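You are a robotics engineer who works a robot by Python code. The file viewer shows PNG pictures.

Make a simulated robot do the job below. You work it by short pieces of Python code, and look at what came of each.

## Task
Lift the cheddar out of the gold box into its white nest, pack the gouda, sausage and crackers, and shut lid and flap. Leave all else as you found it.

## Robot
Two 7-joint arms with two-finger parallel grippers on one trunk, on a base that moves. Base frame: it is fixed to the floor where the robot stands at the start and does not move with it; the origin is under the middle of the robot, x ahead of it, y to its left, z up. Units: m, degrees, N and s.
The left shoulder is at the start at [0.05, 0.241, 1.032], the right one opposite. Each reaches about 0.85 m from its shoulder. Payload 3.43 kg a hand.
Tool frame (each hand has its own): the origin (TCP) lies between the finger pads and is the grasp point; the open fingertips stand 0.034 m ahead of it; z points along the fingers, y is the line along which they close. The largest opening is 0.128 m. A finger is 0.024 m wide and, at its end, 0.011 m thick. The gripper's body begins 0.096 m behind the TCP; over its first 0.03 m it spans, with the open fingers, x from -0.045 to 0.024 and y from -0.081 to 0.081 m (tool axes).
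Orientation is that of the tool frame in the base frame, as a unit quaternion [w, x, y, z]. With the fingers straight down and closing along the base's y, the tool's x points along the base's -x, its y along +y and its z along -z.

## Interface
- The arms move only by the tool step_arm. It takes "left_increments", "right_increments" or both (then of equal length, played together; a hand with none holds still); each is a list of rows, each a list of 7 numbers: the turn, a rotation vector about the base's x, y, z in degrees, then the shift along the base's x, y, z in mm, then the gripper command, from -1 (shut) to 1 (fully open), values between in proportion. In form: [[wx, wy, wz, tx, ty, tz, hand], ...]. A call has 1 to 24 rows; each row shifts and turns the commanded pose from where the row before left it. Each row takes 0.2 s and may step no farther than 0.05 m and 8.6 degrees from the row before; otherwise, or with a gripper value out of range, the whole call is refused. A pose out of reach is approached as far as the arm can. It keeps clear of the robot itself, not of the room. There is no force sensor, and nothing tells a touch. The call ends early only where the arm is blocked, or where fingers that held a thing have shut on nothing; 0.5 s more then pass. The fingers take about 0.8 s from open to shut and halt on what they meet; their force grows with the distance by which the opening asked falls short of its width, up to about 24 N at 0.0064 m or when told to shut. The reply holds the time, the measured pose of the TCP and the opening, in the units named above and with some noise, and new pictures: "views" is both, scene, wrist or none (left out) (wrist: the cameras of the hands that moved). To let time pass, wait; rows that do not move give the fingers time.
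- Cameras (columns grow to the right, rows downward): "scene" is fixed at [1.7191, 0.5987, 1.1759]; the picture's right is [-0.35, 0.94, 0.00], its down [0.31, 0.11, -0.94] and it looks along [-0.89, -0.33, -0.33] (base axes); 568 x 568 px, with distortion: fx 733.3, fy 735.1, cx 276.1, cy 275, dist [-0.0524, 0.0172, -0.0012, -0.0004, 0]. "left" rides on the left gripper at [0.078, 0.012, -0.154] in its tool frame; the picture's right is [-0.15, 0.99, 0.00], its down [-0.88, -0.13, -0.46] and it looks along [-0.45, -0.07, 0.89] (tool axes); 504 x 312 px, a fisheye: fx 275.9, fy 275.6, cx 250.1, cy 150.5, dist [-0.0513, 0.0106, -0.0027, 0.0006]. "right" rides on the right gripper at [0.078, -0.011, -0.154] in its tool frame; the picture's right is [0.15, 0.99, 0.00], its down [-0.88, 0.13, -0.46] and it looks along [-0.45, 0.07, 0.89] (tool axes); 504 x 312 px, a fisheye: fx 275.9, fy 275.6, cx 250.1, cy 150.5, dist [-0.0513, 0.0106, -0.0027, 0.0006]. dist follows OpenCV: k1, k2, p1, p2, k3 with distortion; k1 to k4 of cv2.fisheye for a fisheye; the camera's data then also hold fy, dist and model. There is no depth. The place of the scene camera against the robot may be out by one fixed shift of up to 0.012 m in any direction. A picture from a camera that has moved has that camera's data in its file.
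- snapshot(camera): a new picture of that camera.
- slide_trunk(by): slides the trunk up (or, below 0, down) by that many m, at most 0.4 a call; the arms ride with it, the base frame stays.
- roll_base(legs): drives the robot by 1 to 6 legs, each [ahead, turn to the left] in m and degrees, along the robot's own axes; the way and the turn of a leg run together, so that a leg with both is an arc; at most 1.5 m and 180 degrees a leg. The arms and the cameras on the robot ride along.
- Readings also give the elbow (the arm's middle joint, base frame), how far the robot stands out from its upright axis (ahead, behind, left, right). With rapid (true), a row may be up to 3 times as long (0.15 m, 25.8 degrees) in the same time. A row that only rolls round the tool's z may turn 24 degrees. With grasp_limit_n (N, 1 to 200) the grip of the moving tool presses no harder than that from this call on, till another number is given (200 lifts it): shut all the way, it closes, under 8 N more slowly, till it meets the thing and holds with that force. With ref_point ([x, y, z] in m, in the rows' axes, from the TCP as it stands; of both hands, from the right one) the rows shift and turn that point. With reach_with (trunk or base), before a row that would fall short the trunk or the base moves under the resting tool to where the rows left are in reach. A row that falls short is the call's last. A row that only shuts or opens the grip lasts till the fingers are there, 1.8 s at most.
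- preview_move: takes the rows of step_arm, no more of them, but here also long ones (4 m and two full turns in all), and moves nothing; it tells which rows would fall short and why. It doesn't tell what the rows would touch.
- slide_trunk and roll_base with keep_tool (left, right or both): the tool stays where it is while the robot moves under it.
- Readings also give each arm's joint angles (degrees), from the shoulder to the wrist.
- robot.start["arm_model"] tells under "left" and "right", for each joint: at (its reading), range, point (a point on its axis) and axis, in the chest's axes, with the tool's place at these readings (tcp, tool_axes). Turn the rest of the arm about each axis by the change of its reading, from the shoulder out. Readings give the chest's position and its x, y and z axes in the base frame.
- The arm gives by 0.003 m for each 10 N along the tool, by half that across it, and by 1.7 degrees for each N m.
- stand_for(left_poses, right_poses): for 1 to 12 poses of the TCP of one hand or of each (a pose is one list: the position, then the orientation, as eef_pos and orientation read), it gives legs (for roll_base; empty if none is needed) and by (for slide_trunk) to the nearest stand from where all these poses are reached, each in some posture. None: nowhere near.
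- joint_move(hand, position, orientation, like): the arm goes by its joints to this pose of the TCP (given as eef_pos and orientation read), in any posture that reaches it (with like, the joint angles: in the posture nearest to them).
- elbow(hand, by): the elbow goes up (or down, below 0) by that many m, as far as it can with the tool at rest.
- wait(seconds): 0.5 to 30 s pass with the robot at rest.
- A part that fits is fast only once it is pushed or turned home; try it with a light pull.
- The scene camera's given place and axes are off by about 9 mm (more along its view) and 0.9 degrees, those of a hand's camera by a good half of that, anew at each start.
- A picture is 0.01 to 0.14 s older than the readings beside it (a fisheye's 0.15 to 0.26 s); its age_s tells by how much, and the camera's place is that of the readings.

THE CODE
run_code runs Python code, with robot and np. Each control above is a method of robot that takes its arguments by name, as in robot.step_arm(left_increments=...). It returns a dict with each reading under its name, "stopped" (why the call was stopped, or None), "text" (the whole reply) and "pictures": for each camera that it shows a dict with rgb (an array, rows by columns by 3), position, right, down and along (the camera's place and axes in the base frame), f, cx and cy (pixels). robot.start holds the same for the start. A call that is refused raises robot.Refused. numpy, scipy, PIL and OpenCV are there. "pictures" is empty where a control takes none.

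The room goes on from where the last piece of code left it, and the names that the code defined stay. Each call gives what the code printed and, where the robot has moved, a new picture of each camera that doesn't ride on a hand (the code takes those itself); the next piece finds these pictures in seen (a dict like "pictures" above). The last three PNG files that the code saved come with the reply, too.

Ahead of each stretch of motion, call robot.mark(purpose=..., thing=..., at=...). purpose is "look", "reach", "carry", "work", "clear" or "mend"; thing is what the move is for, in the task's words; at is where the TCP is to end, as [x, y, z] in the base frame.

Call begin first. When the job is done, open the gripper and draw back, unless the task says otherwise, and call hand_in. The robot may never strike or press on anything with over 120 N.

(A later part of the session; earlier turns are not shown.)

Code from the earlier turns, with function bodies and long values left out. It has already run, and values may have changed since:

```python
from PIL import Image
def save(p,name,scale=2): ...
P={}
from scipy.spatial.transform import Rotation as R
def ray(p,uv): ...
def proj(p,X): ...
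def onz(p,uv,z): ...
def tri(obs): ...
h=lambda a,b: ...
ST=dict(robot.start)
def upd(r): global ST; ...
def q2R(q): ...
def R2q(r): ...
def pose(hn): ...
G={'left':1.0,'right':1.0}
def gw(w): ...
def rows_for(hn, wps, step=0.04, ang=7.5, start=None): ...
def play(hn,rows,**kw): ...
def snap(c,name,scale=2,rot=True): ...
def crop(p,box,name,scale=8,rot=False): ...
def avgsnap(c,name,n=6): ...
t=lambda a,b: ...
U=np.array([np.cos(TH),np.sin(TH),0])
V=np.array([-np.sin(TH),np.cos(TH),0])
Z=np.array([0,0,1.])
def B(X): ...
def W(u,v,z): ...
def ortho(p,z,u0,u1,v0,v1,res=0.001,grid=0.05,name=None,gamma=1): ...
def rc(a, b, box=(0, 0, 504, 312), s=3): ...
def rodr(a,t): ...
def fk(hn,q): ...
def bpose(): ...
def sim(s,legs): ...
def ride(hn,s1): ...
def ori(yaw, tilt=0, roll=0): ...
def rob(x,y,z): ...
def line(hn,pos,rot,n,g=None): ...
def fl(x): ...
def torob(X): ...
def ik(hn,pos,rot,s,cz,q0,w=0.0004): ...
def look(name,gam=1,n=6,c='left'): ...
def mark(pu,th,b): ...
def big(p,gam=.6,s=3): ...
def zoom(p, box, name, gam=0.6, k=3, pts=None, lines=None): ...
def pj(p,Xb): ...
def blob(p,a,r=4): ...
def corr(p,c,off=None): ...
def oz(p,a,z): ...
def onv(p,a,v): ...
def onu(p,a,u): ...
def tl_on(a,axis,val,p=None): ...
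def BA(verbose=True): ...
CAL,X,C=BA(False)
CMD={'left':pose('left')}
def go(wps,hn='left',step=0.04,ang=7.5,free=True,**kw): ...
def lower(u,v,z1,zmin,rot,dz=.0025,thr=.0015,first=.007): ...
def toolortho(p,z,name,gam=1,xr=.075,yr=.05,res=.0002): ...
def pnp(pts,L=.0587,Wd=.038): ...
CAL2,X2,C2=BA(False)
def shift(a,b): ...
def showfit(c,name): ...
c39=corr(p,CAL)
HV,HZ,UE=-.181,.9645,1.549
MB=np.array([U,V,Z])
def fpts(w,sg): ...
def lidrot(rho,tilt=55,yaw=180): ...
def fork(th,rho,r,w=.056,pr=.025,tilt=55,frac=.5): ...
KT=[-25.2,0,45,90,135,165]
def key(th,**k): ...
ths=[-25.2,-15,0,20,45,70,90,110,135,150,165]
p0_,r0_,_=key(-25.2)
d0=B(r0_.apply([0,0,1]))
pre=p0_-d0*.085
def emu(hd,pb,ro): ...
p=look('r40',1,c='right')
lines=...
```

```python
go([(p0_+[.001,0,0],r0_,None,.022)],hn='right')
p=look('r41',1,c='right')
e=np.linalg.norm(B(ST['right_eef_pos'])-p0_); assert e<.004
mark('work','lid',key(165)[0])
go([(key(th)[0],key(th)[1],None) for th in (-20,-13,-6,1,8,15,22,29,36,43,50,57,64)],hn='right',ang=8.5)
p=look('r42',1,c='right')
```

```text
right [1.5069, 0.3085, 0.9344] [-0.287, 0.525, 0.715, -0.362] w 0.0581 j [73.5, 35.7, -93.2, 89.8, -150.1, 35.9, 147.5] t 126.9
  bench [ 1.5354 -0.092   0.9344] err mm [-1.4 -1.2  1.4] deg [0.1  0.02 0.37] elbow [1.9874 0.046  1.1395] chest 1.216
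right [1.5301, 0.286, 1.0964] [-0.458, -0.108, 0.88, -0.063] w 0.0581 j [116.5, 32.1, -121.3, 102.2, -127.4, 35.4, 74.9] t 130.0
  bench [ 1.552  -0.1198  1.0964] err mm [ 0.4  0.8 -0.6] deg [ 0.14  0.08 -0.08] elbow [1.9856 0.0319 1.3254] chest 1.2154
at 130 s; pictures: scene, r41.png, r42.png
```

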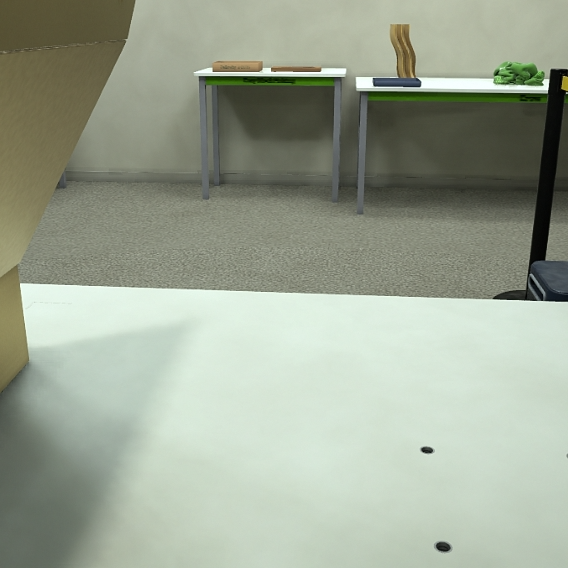

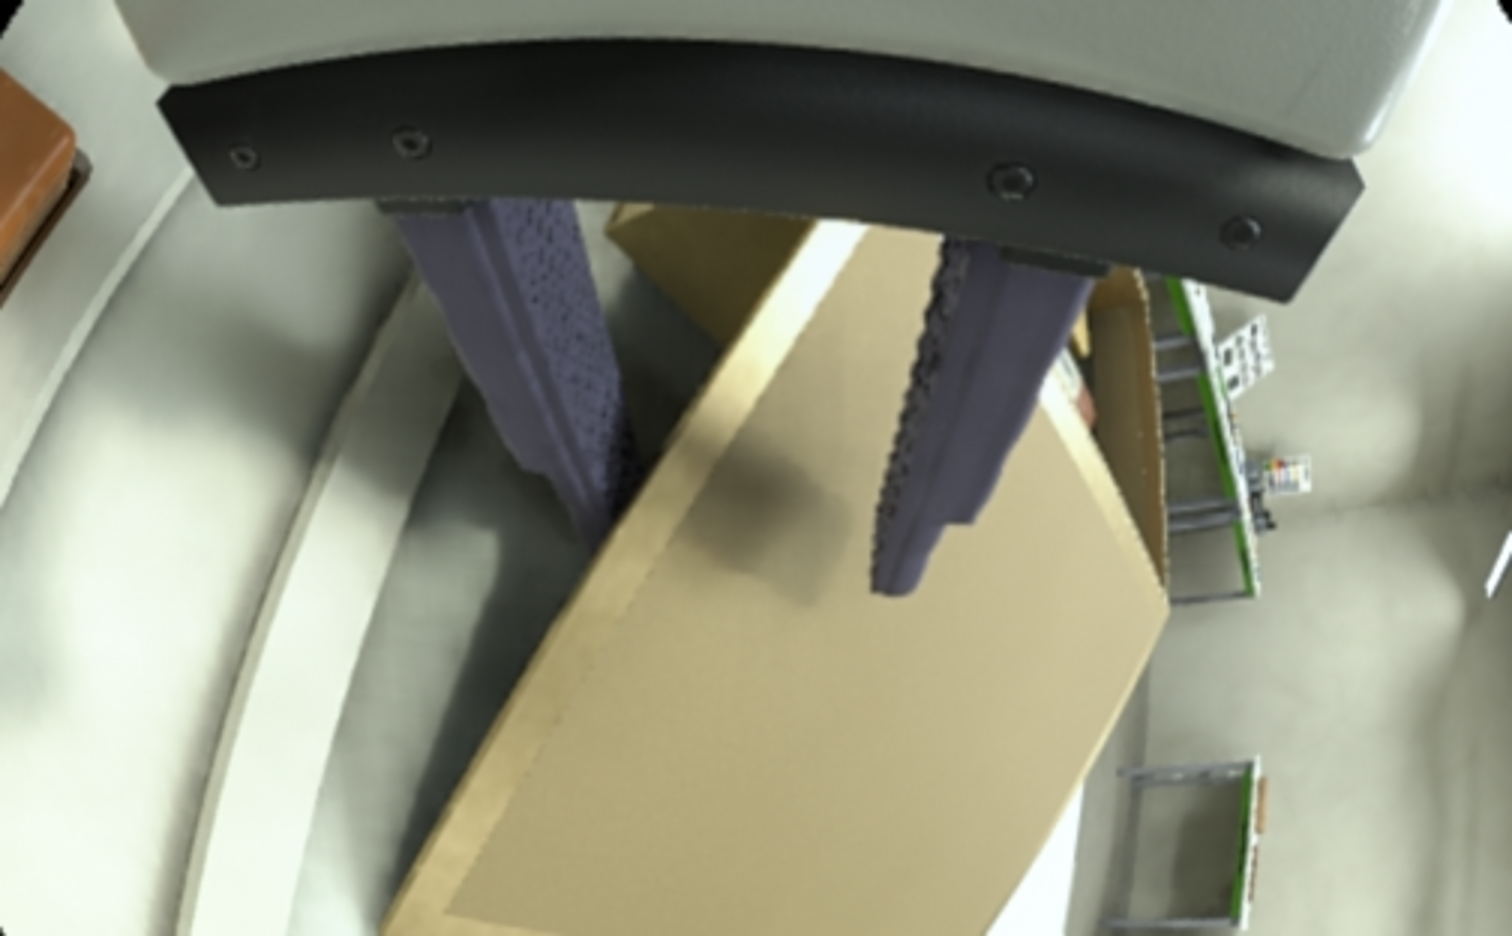

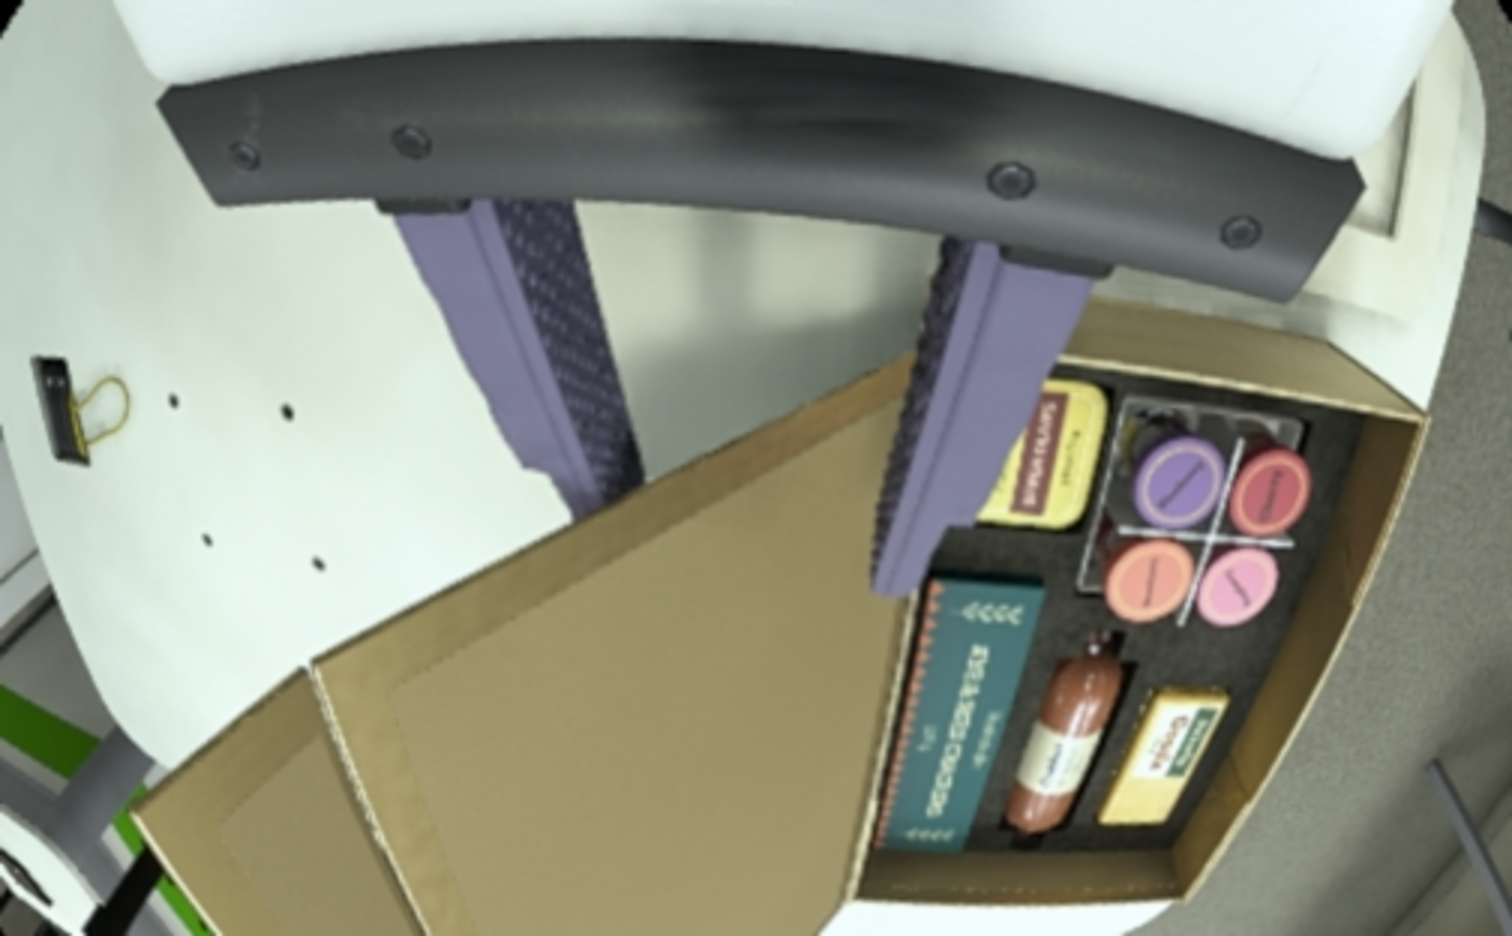

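```python
print([key(th,w=.04)[2]['gap'] for th in (64,70,90,120,150,165)])
go([(key(th,w=.04)[0],key(th,w=.04)[1],gw(.04)) for th in (69,75,81,87,92,97,103,110,117,124,131,138,145,151,156)],hn='right',ang=8.5)
p=look('r43',1,c='right')
```

```text
[np.float64(0.0184), np.float64(0.0198), np.float64(0.0261), np.float64(0.0215), np.float64(0.0174), np.float64(0.015)]
right [1.5798, 0.0628, 1.0517] [-0.418, -0.581, 0.669, 0.201] w 0.0406 j [120.5, -7.9, -125.9, 95.9, -131.3, 45.5, 44.2] t 133.4
  bench [ 1.5422 -0.3482  1.0517] err mm [ 0.9 -0.5  1.9] deg [-0.2   0.26  0.15] elbow [ 1.8832 -0.151   1.3591] chest 1.2153
at 133 s; pictures: scene, r43.png
```

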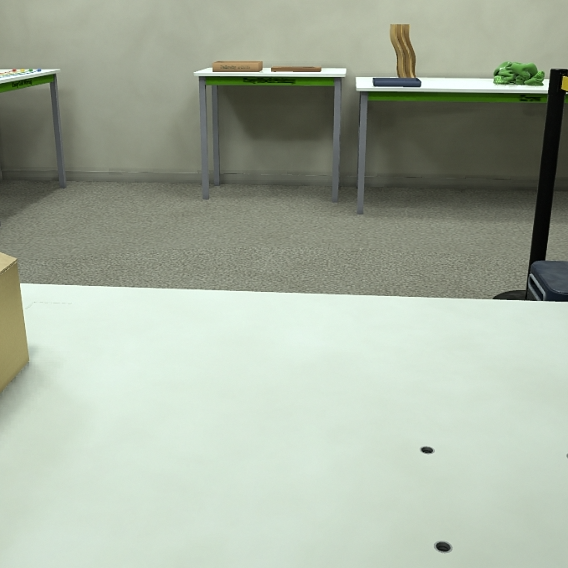

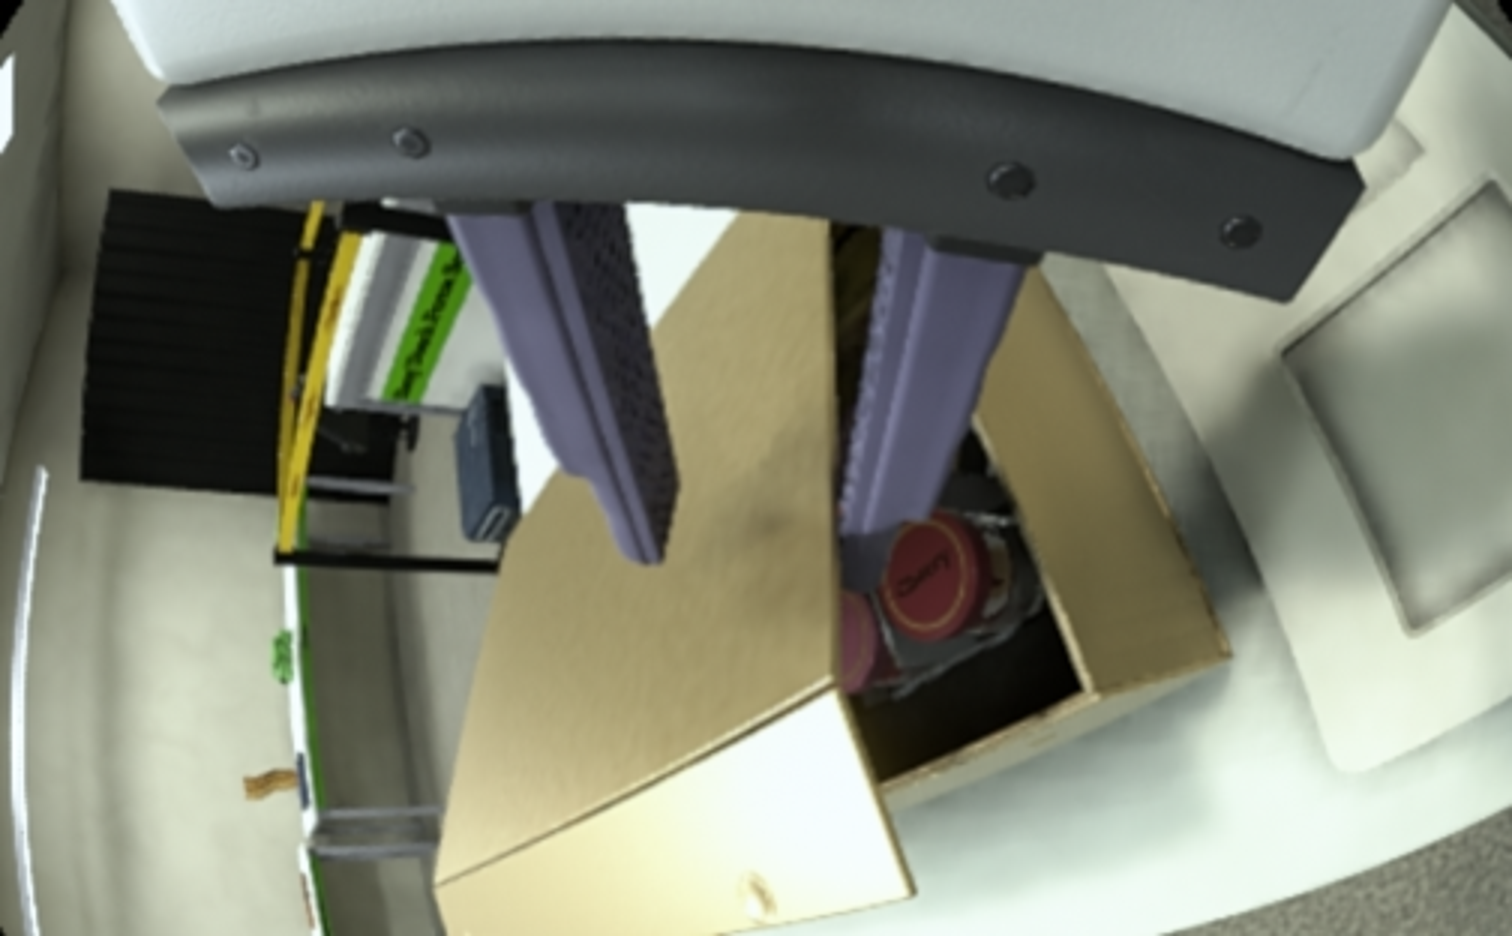

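```python
p=P['r43']; f1,f2,f3=onu(p,(836,682),UE),onu(p,(915,893),UE),onu(p,(1094,696),UE); print(f1,f2,f3,np.linalg.norm(f2-f1),np.degrees(np.arctan2(f1[2]-HZ,f1[1]-HV)),np.degrees(np.arctan2(*(f2-f1)[[2,1]]))%360)
pe,re,inf=key(165,w=.04); print(pe,inf)
pe=pe+[0,0,.971-inf['zmin']]
assert np.degrees(np.arctan2(*(f2-f1)[[2,1]]))%360<225
go([(pe,re,None,.012),(pe+[.042,0,0],re,None,.007)],hn='right')
p=look('r44',1,c='right')
```

```text
[ 1.549  -0.3936  1.0537] [ 1.549  -0.4354  1.0499] [ 1.549  -0.4073  0.9687] 0.04195610498467279 157.23816195319196 185.18338733479519
[ 1.5409 -0.362   1.0231] {'gap': np.float64(0.015), 'zmin': np.float64(0.976), 'vA': np.float64(-0.367), 'bodyz': np.float64(1.004), 'bodyu': np.float64(1.571), 'sg': -1, 'cam': array([ 1.659, -0.44 ,  1.123])}
right [1.6237, 0.0605, 1.0188] [-0.407, -0.61, 0.644, 0.221] w 0.0402 j [113.7, -6.1, -121.7, 103.7, -139.0, 57.1, 42.6] t 135.6
  bench [ 1.584  -0.3618  1.0188] err mm [1.1 0.2 0.7] deg [-0.04  0.14 -0.08] elbow [ 1.8682 -0.1354  1.3269] chest 1.2141
at 136 s; pictures: scene, r44.png
```

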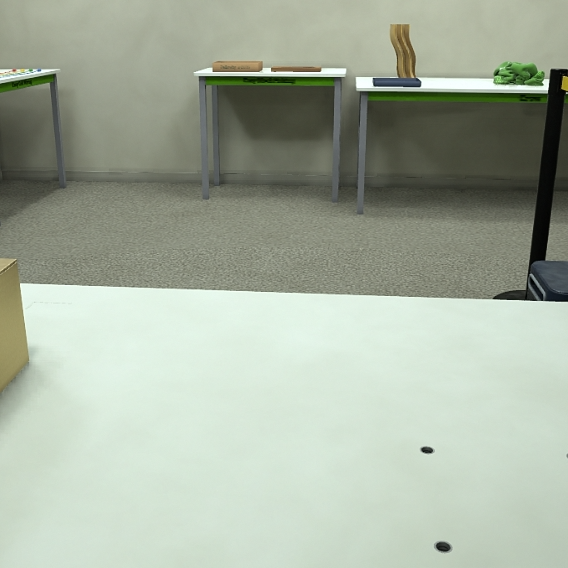

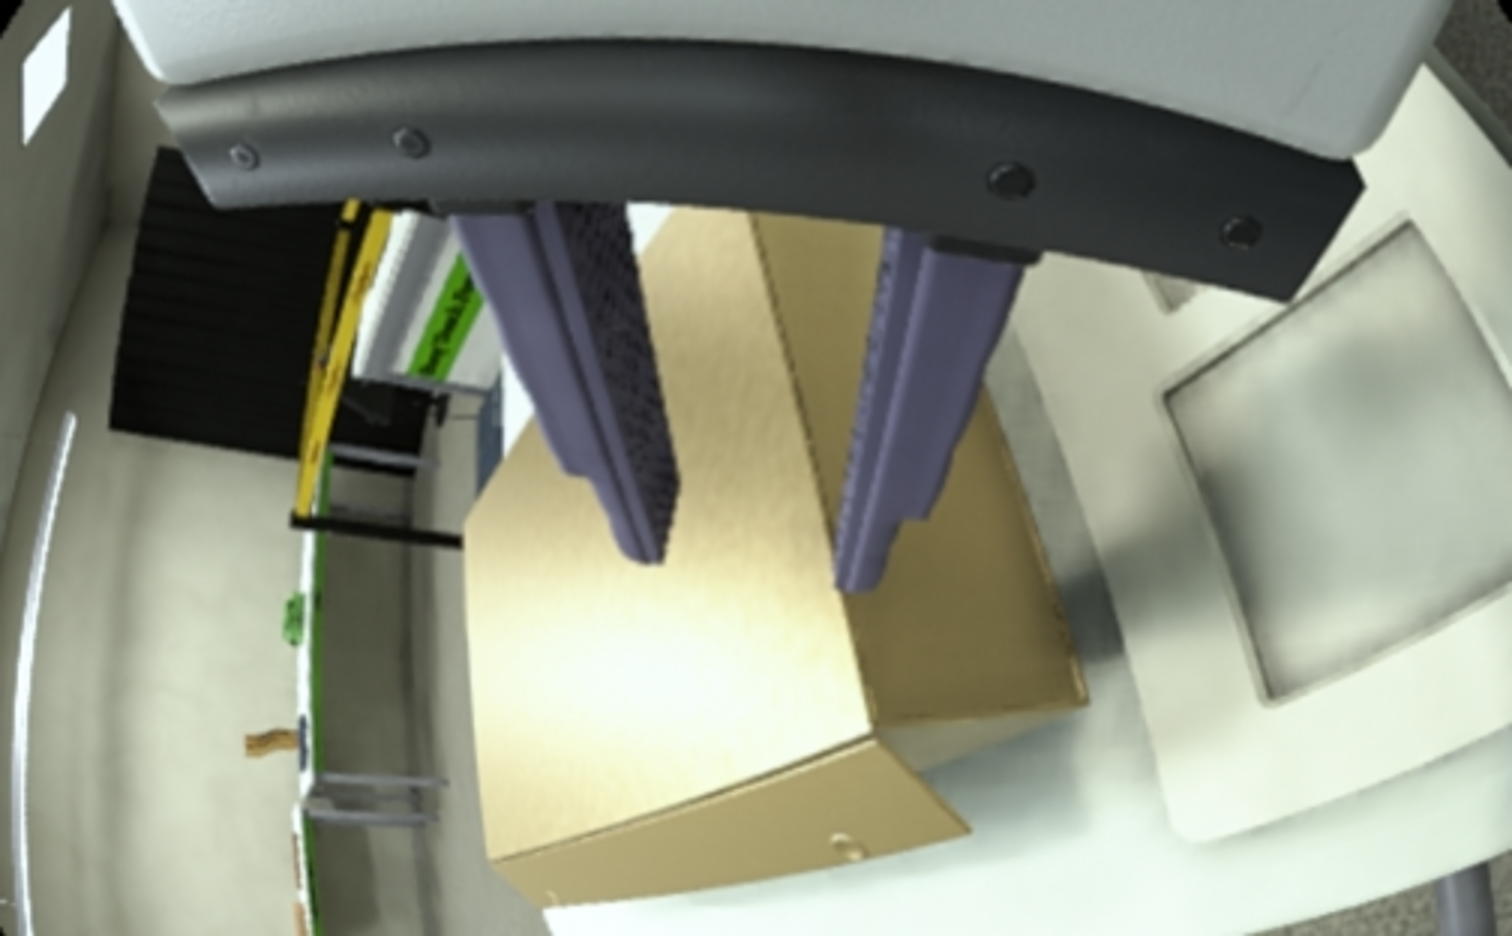

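```python
p=P['r44']; f1,f2=onu(p,(875,735),UE),onu(p,(972,831),UE); print(f1,f2,np.degrees(np.arctan2(*(f2-f1)[[2,1]]))%360)
print('tray corner',oz(p,(1268,707),.8731),X2['j1'],oz(p,(1160,397),.8731),X2['j2'],'box foot',oz(p,(1089,704),.861),'was',oz(C2['l25'],(232,467),.861),'fold',oz(p,(875,735),.968),oz(p,(491,862),.968))
rf=lidrot(-90,50); Mf=MB@rf.as_matrix()
tipp=np.vstack([fpts(0,1),fpts(0,-1)])@Mf.T; dv,dz=tipp[:,1].max(),tipp[:,2].min(); print(dv,dz)
FV,FZ=-.4155,.967
def fp(a,off=.003,r=.028):
    a=np.radians(a); return np.array([1.485,FV-r*np.cos(a)-off*np.sin(a)-dv,FZ-r*np.sin(a)+off*np.cos(a)-dz])
wp=[(np.array([1.485,-.452,1.015]),rf,-1,.03)]+[(fp(a),rf,None,.016) for a in (25,40,55,70,82)]
print([w[0] for w in wp])
print(robot.preview_move(right_increments=rows_for('right',[(W(*x[0]),)+x[1:] for x in wp],start=CMD['right']))['text'])
```

```text
[ 1.549  -0.4098  0.9683] [ 1.549  -0.4406  0.9391] 223.4805951924377
tray corner [ 1.6185 -0.4325  0.8731] [ 1.6164 -0.436   0.8731] [ 1.6194 -0.3254  0.8731] [ 1.6176 -0.3259  0.873 ] box foot [ 1.5489 -0.4079  0.861 ] was [ 1.5504 -0.4191  0.861 ] fold [ 1.5486 -0.4097  0.968 ] [ 1.2074 -0.4171  0.968 ]
0.012000000000000004 -0.03066428982521058
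[array([ 1.485, -0.452,  1.015]), array([ 1.485 , -0.4541,  0.9885]), array([ 1.485 , -0.4509,  0.982 ]), array([ 1.485 , -0.446 ,  0.9764]), array([ 1.485 , -0.4399,  0.9724]), array([ 1.485 , -0.4344,  0.9704])]
right hand would fall short: row 5 (row 5: the arm would meet the robot's body; short by 0.019 m and 3.0 degrees; no clear posture reaches the last pose from here; it does with the base 0.1 m ahead and 0.0 to the left; it does with the tool turned by [-4.0, -12.0, 8.0] degrees about the base axes; with reach_with the robot looks for a place from which the rows are in reach)
at 136 s; pictures: scene
```

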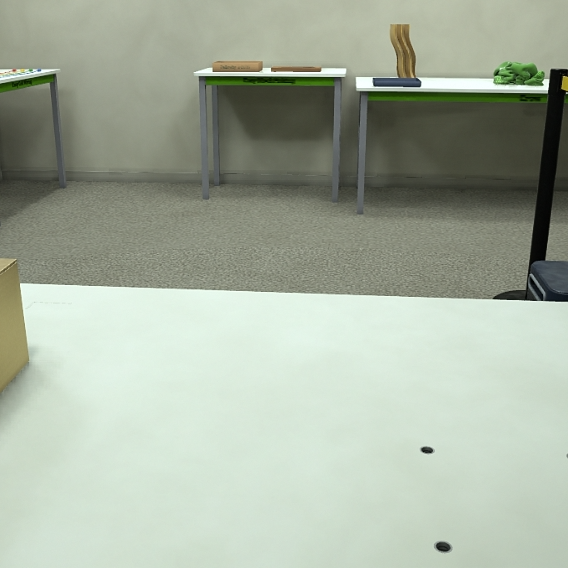

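```python
def line2(hn,pb,rot,n,g):
    p,r=CMD[hn]; rv=(rot*r.inv()).as_rotvec(degrees=True)
    return [[*map(float,rv/n),*map(float,(W(*pb)-p)/n*1000),g]]*n
tl=(1.40,-.46,1.04); rl=ori(180,14); tr=(1.76,-.17,1.12); rr_=lidrot(-40,45,175)
a=line2('left',tl,rl,15,-1.0); b=line2('right',tr,rr_,15,G['right']); b=b[:8]+[x[:6]+[1.0] for x in b[8:]]
pv=robot.preview_move(left_increments=a,right_increments=b)['text'];print(pv)
if 'every row' in pv:
    mark('reach','flap',(1.39,-.45,.99))
    r=upd(robot.step_arm(left_increments=a,right_increments=b)); G.update(left=-1.0,right=1.0)
    CMD['left']=pose('left');CMD['right']=pose('right'); print(B(ST['left_eef_pos']),B(ST['left_elbow']),ST['left_joint angles'],ST['left_grip_width'])
    p=look('l45',1); p2=look('r45',1,c='right')
    c45=corr(p,CAL); ortho(c45,.968,1.25,1.52,-.50,-.36,.0003,.01,'a.png',1)
```

```text
every row is in reach
[ 1.4034 -0.4592  1.041 ] [ 1.6427 -0.6752  1.1701] [78.4, 32.4, -56.7, 67.8, 58.2, -101.9, 49.9] 0.0
at 140 s; pictures: scene, l45.png, r45.png, a.png
```

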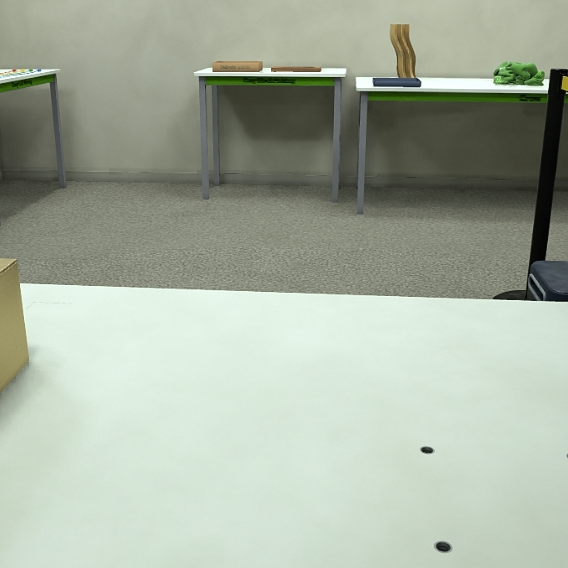

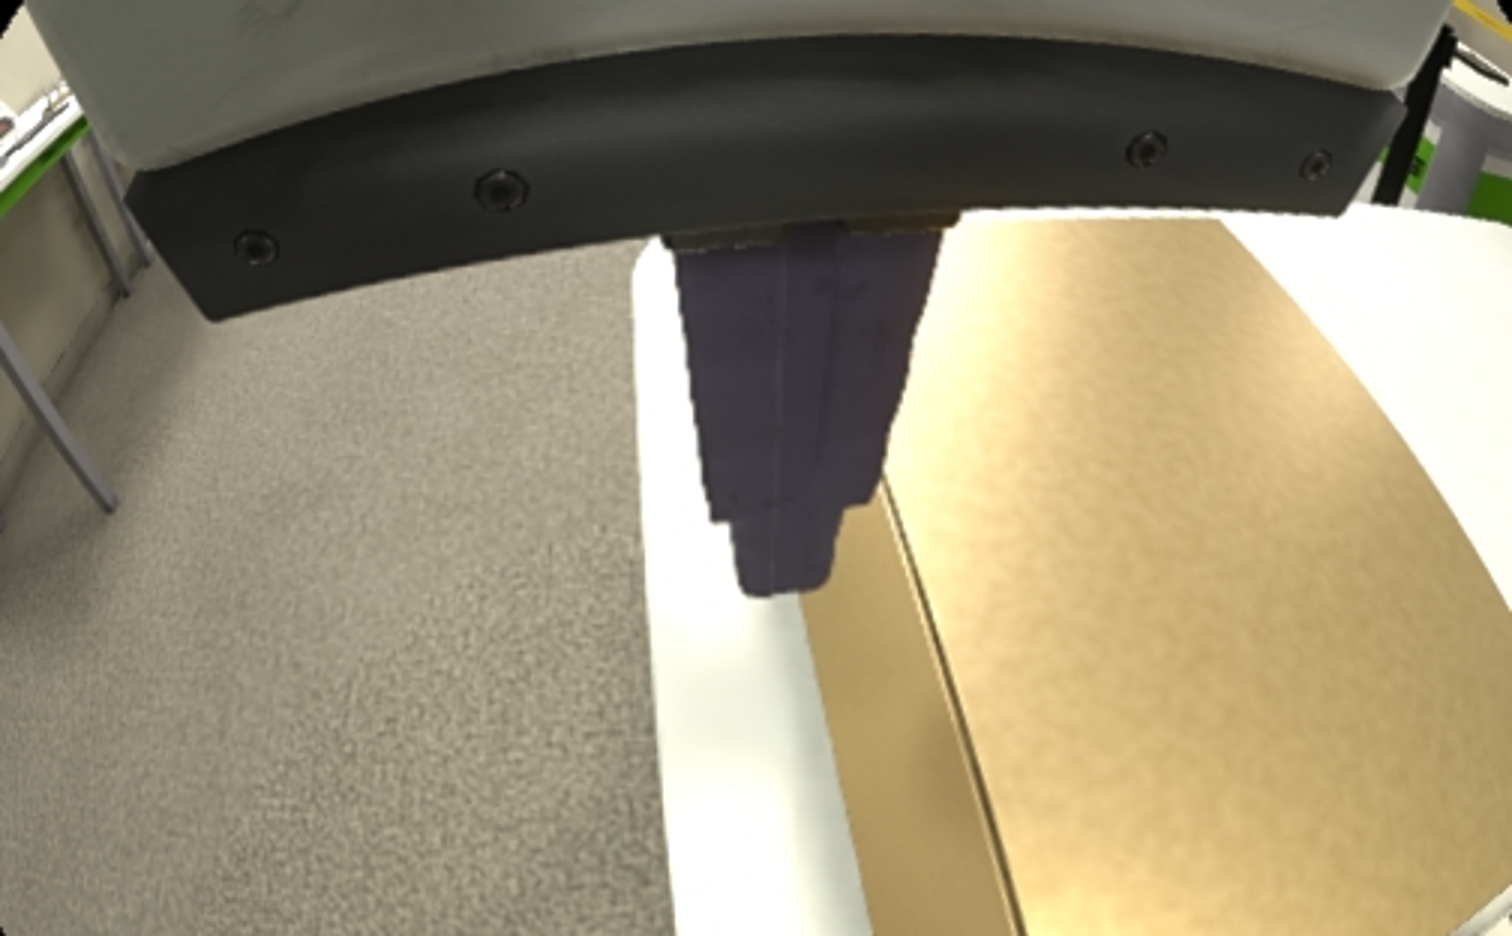

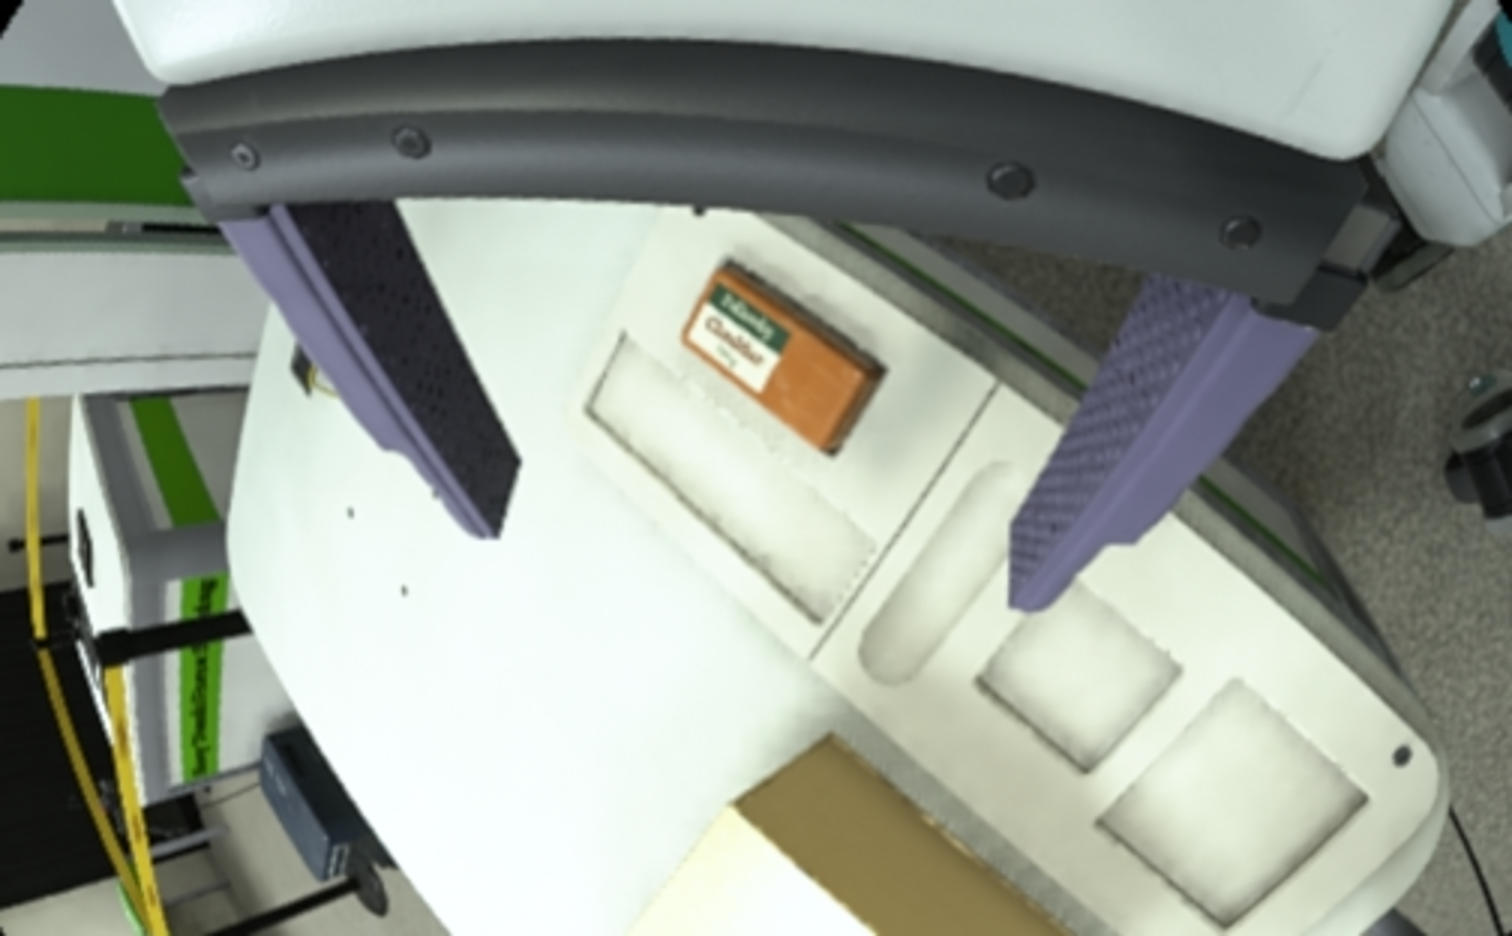

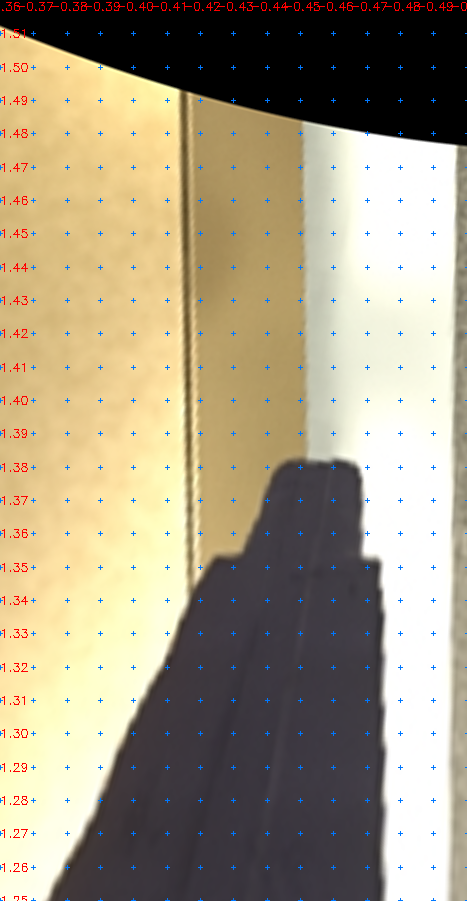

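```python
Mf=MB@rl.as_matrix(); tipp=np.vstack([fpts(0,1),fpts(0,-1)])@Mf.T; dz=tipp[:,2].min(); dv=.0105
FV,FZ=-.4155,.9665
def fp(a,off=.003,r=.028):
    a=np.radians(a); return np.array([1.388,FV-r*np.cos(a)-off*np.sin(a)-dv,FZ-r*np.sin(a)+off*np.cos(a)-dz])
mark('work','flap',fp(90))
go([(fp(28),rl,None,.02)]+[(fp(a),rl,None) for a in (40,52,63,73,82)],free=False)
p=look('l46',1); c46=corr(p,CAL); ortho(c46,.968,1.25,1.52,-.50,-.36,.0003,.01,'a.png',1);
```

```text
left [1.4503, -0.0595, 0.9728] [0.014, 0.984, 0.13, -0.122] w 0.0 j [74.5, 27.4, -59.8, 59.3, 55.4, -92.2, 48.8] t 141.9
  bench [ 1.3855 -0.4328  0.9728] err mm [-2.5  0.  -2.3] deg [0.24 0.1  0.02] elbow [ 1.6472 -0.6491  1.1473] chest 1.2148
at 142 s; pictures: scene, l46.png, a.png
```

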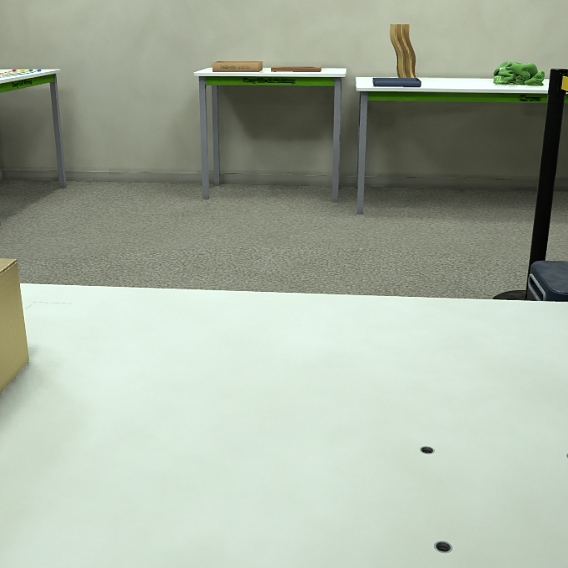

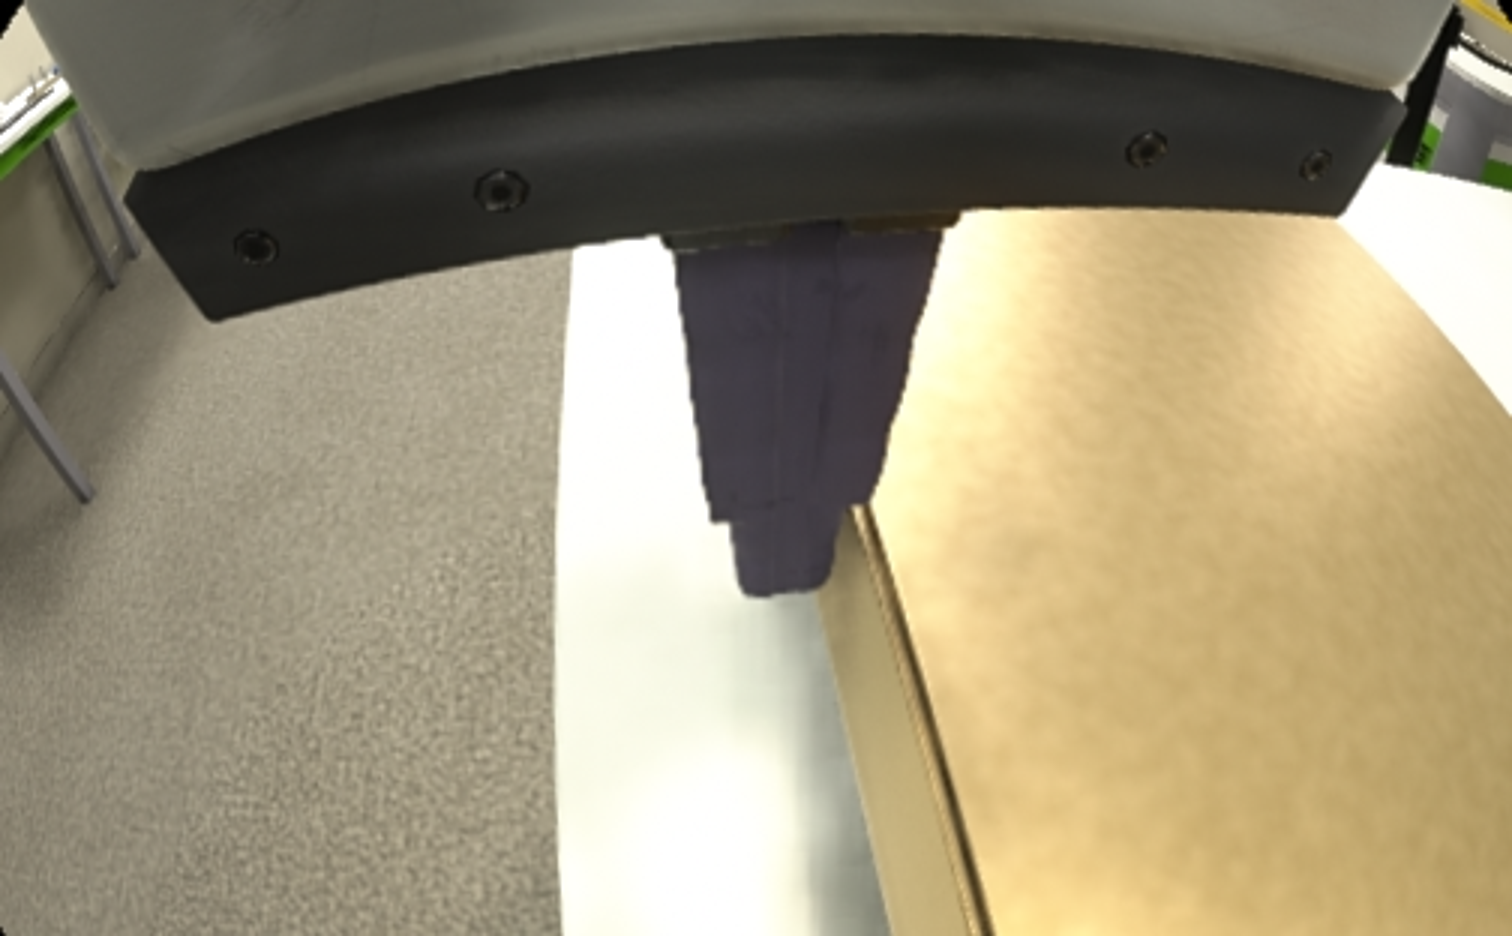

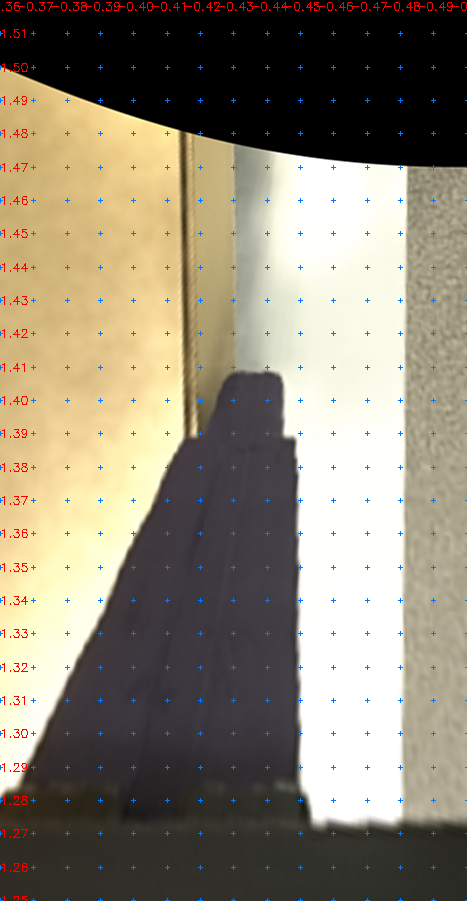

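```python
b=B(CMD['left'][0])
go([(b+[0,.0052,0],None,None,.0027)],free=False)
p=look('l47',1); c47=corr(p,CAL)
Image.fromarray(np.hstack([ortho(c,z,1.36,1.50,-.45,-.39,.0002,.01,None,1) for c in (c46,c47) for z in (.968,.927)])).save('a.png')
```

```text
left [1.4483, -0.0561, 0.9739] [0.015, 0.984, 0.131, -0.122] w 0.0 j [74.8, 26.5, -59.9, 58.2, 55.1, -92.2, 48.8] t 143.2
  bench [ 1.3844 -0.429   0.9739] err mm [-3.6 -1.4 -1.2] deg [0.14 0.12 0.15] elbow [ 1.6458 -0.6453  1.1493] chest 1.2148
at 143 s; pictures: scene, l47.png, a.png
```

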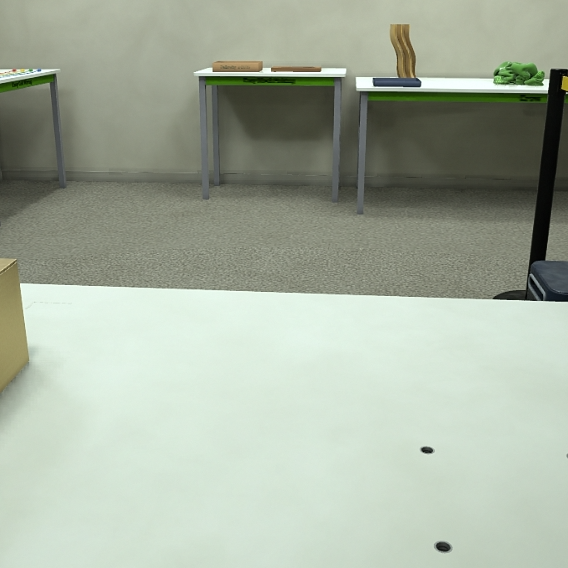

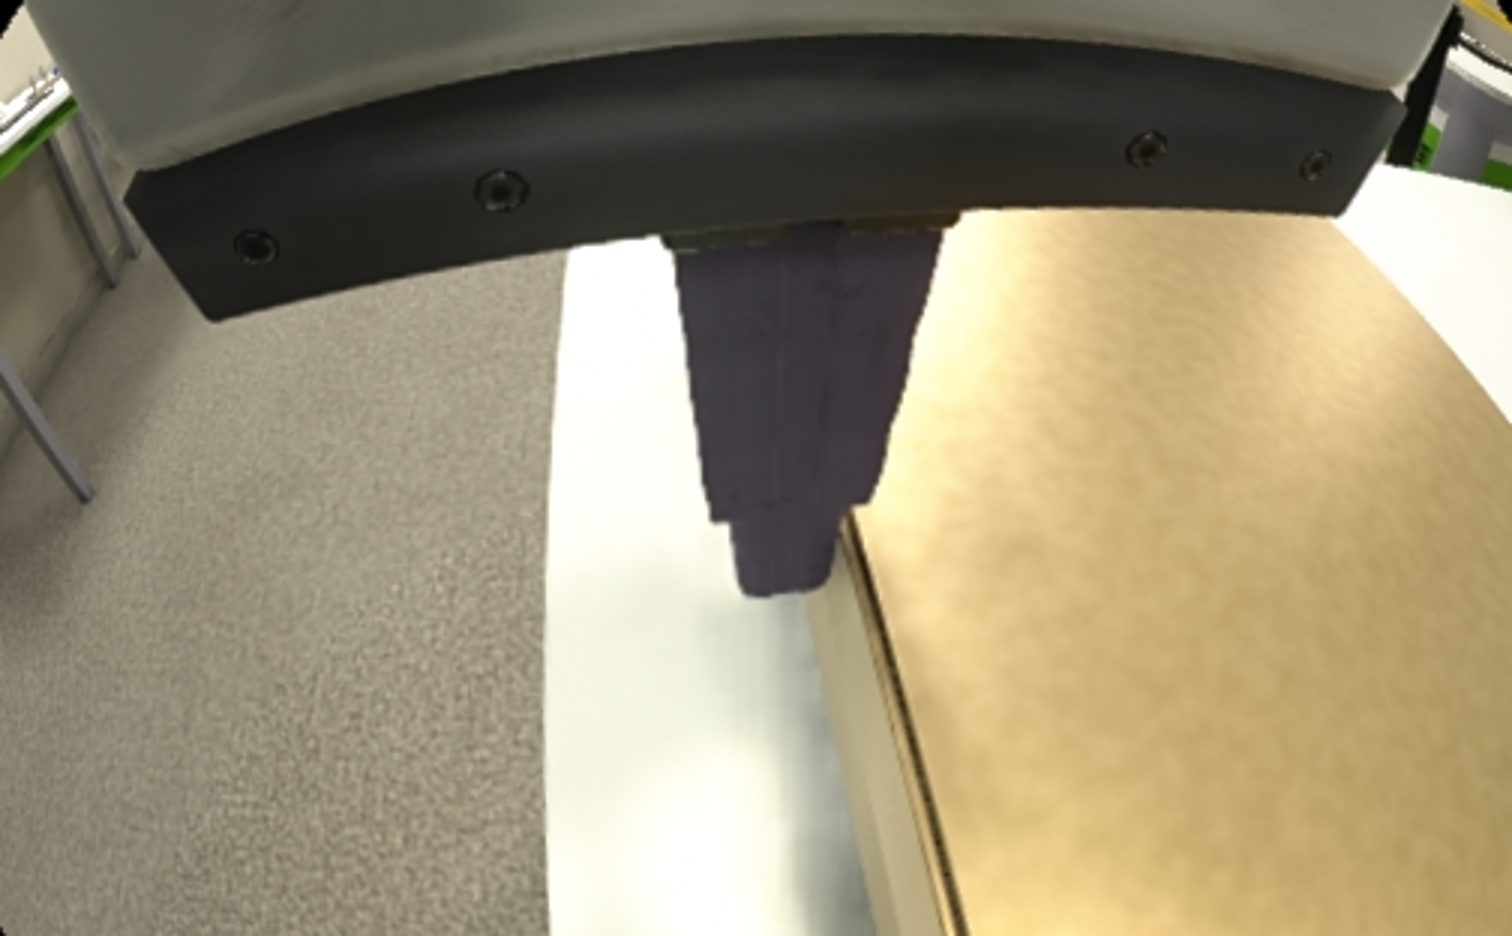

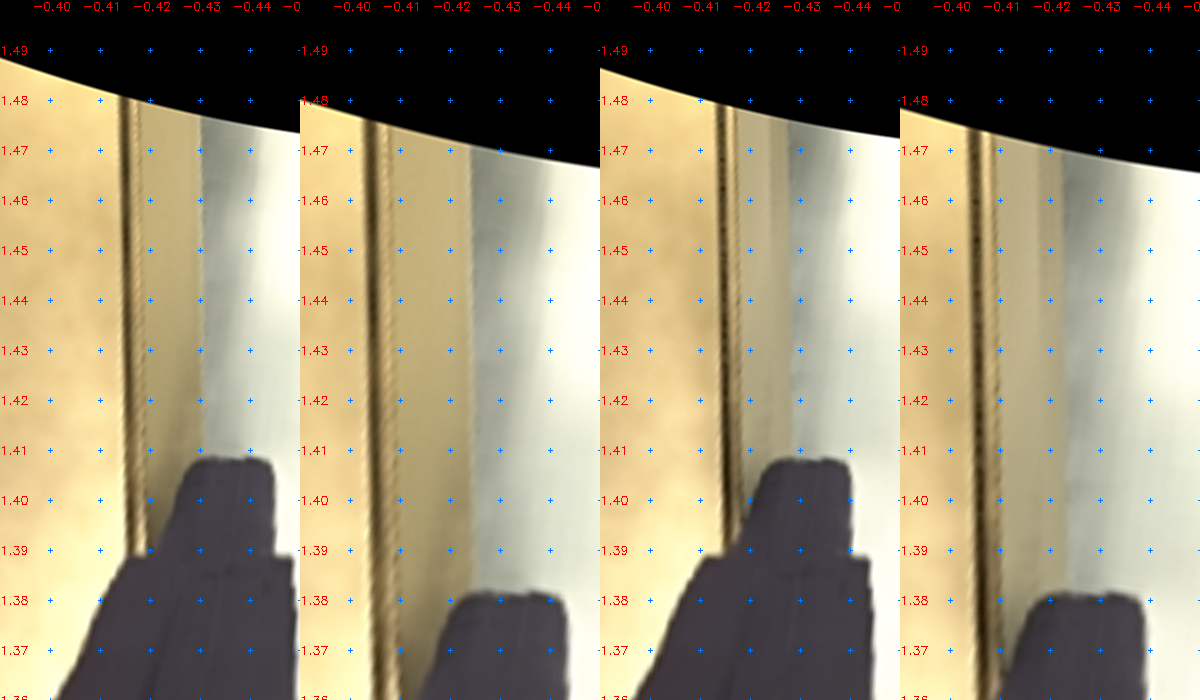

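```python
mark('clear','flap',(1.60,-.46,1.09))
go([((1.39,-.45,.985),None,None,.013),((1.44,-.46,1.06),ori(180,18),None,.035),((1.60,-.46,1.09),ori(180,25),1.0)])
r=upd(robot.wait(seconds=1.0))
p=look('l48',1); c48=corr(p,CAL)
cx_,cy_=pj(c48,[[1.549,-.416,.94]])[0].astype(int)
zoom(p,(max(cx_-150,0),max(cy_-150,0),cx_+150,min(cy_+130,936)),'a.png',1,4)
p=look('r48',1,c='right')
```

```text
left [1.6611, -0.0299, 1.0906] [0.028, 0.967, 0.13, -0.219] w 0.1279 j [97.9, 47.7, -80.3, 122.8, 77.3, -103.7, 96.0] t 145.7
  bench [ 1.5968 -0.4588  1.0906] err mm [-3.2  1.2  0.6] deg [0.16 0.5  0.28] elbow [ 1.6597 -0.7517  1.2505] chest 1.2135
at 147 s; pictures: scene, l48.png, a.png, r48.png
```

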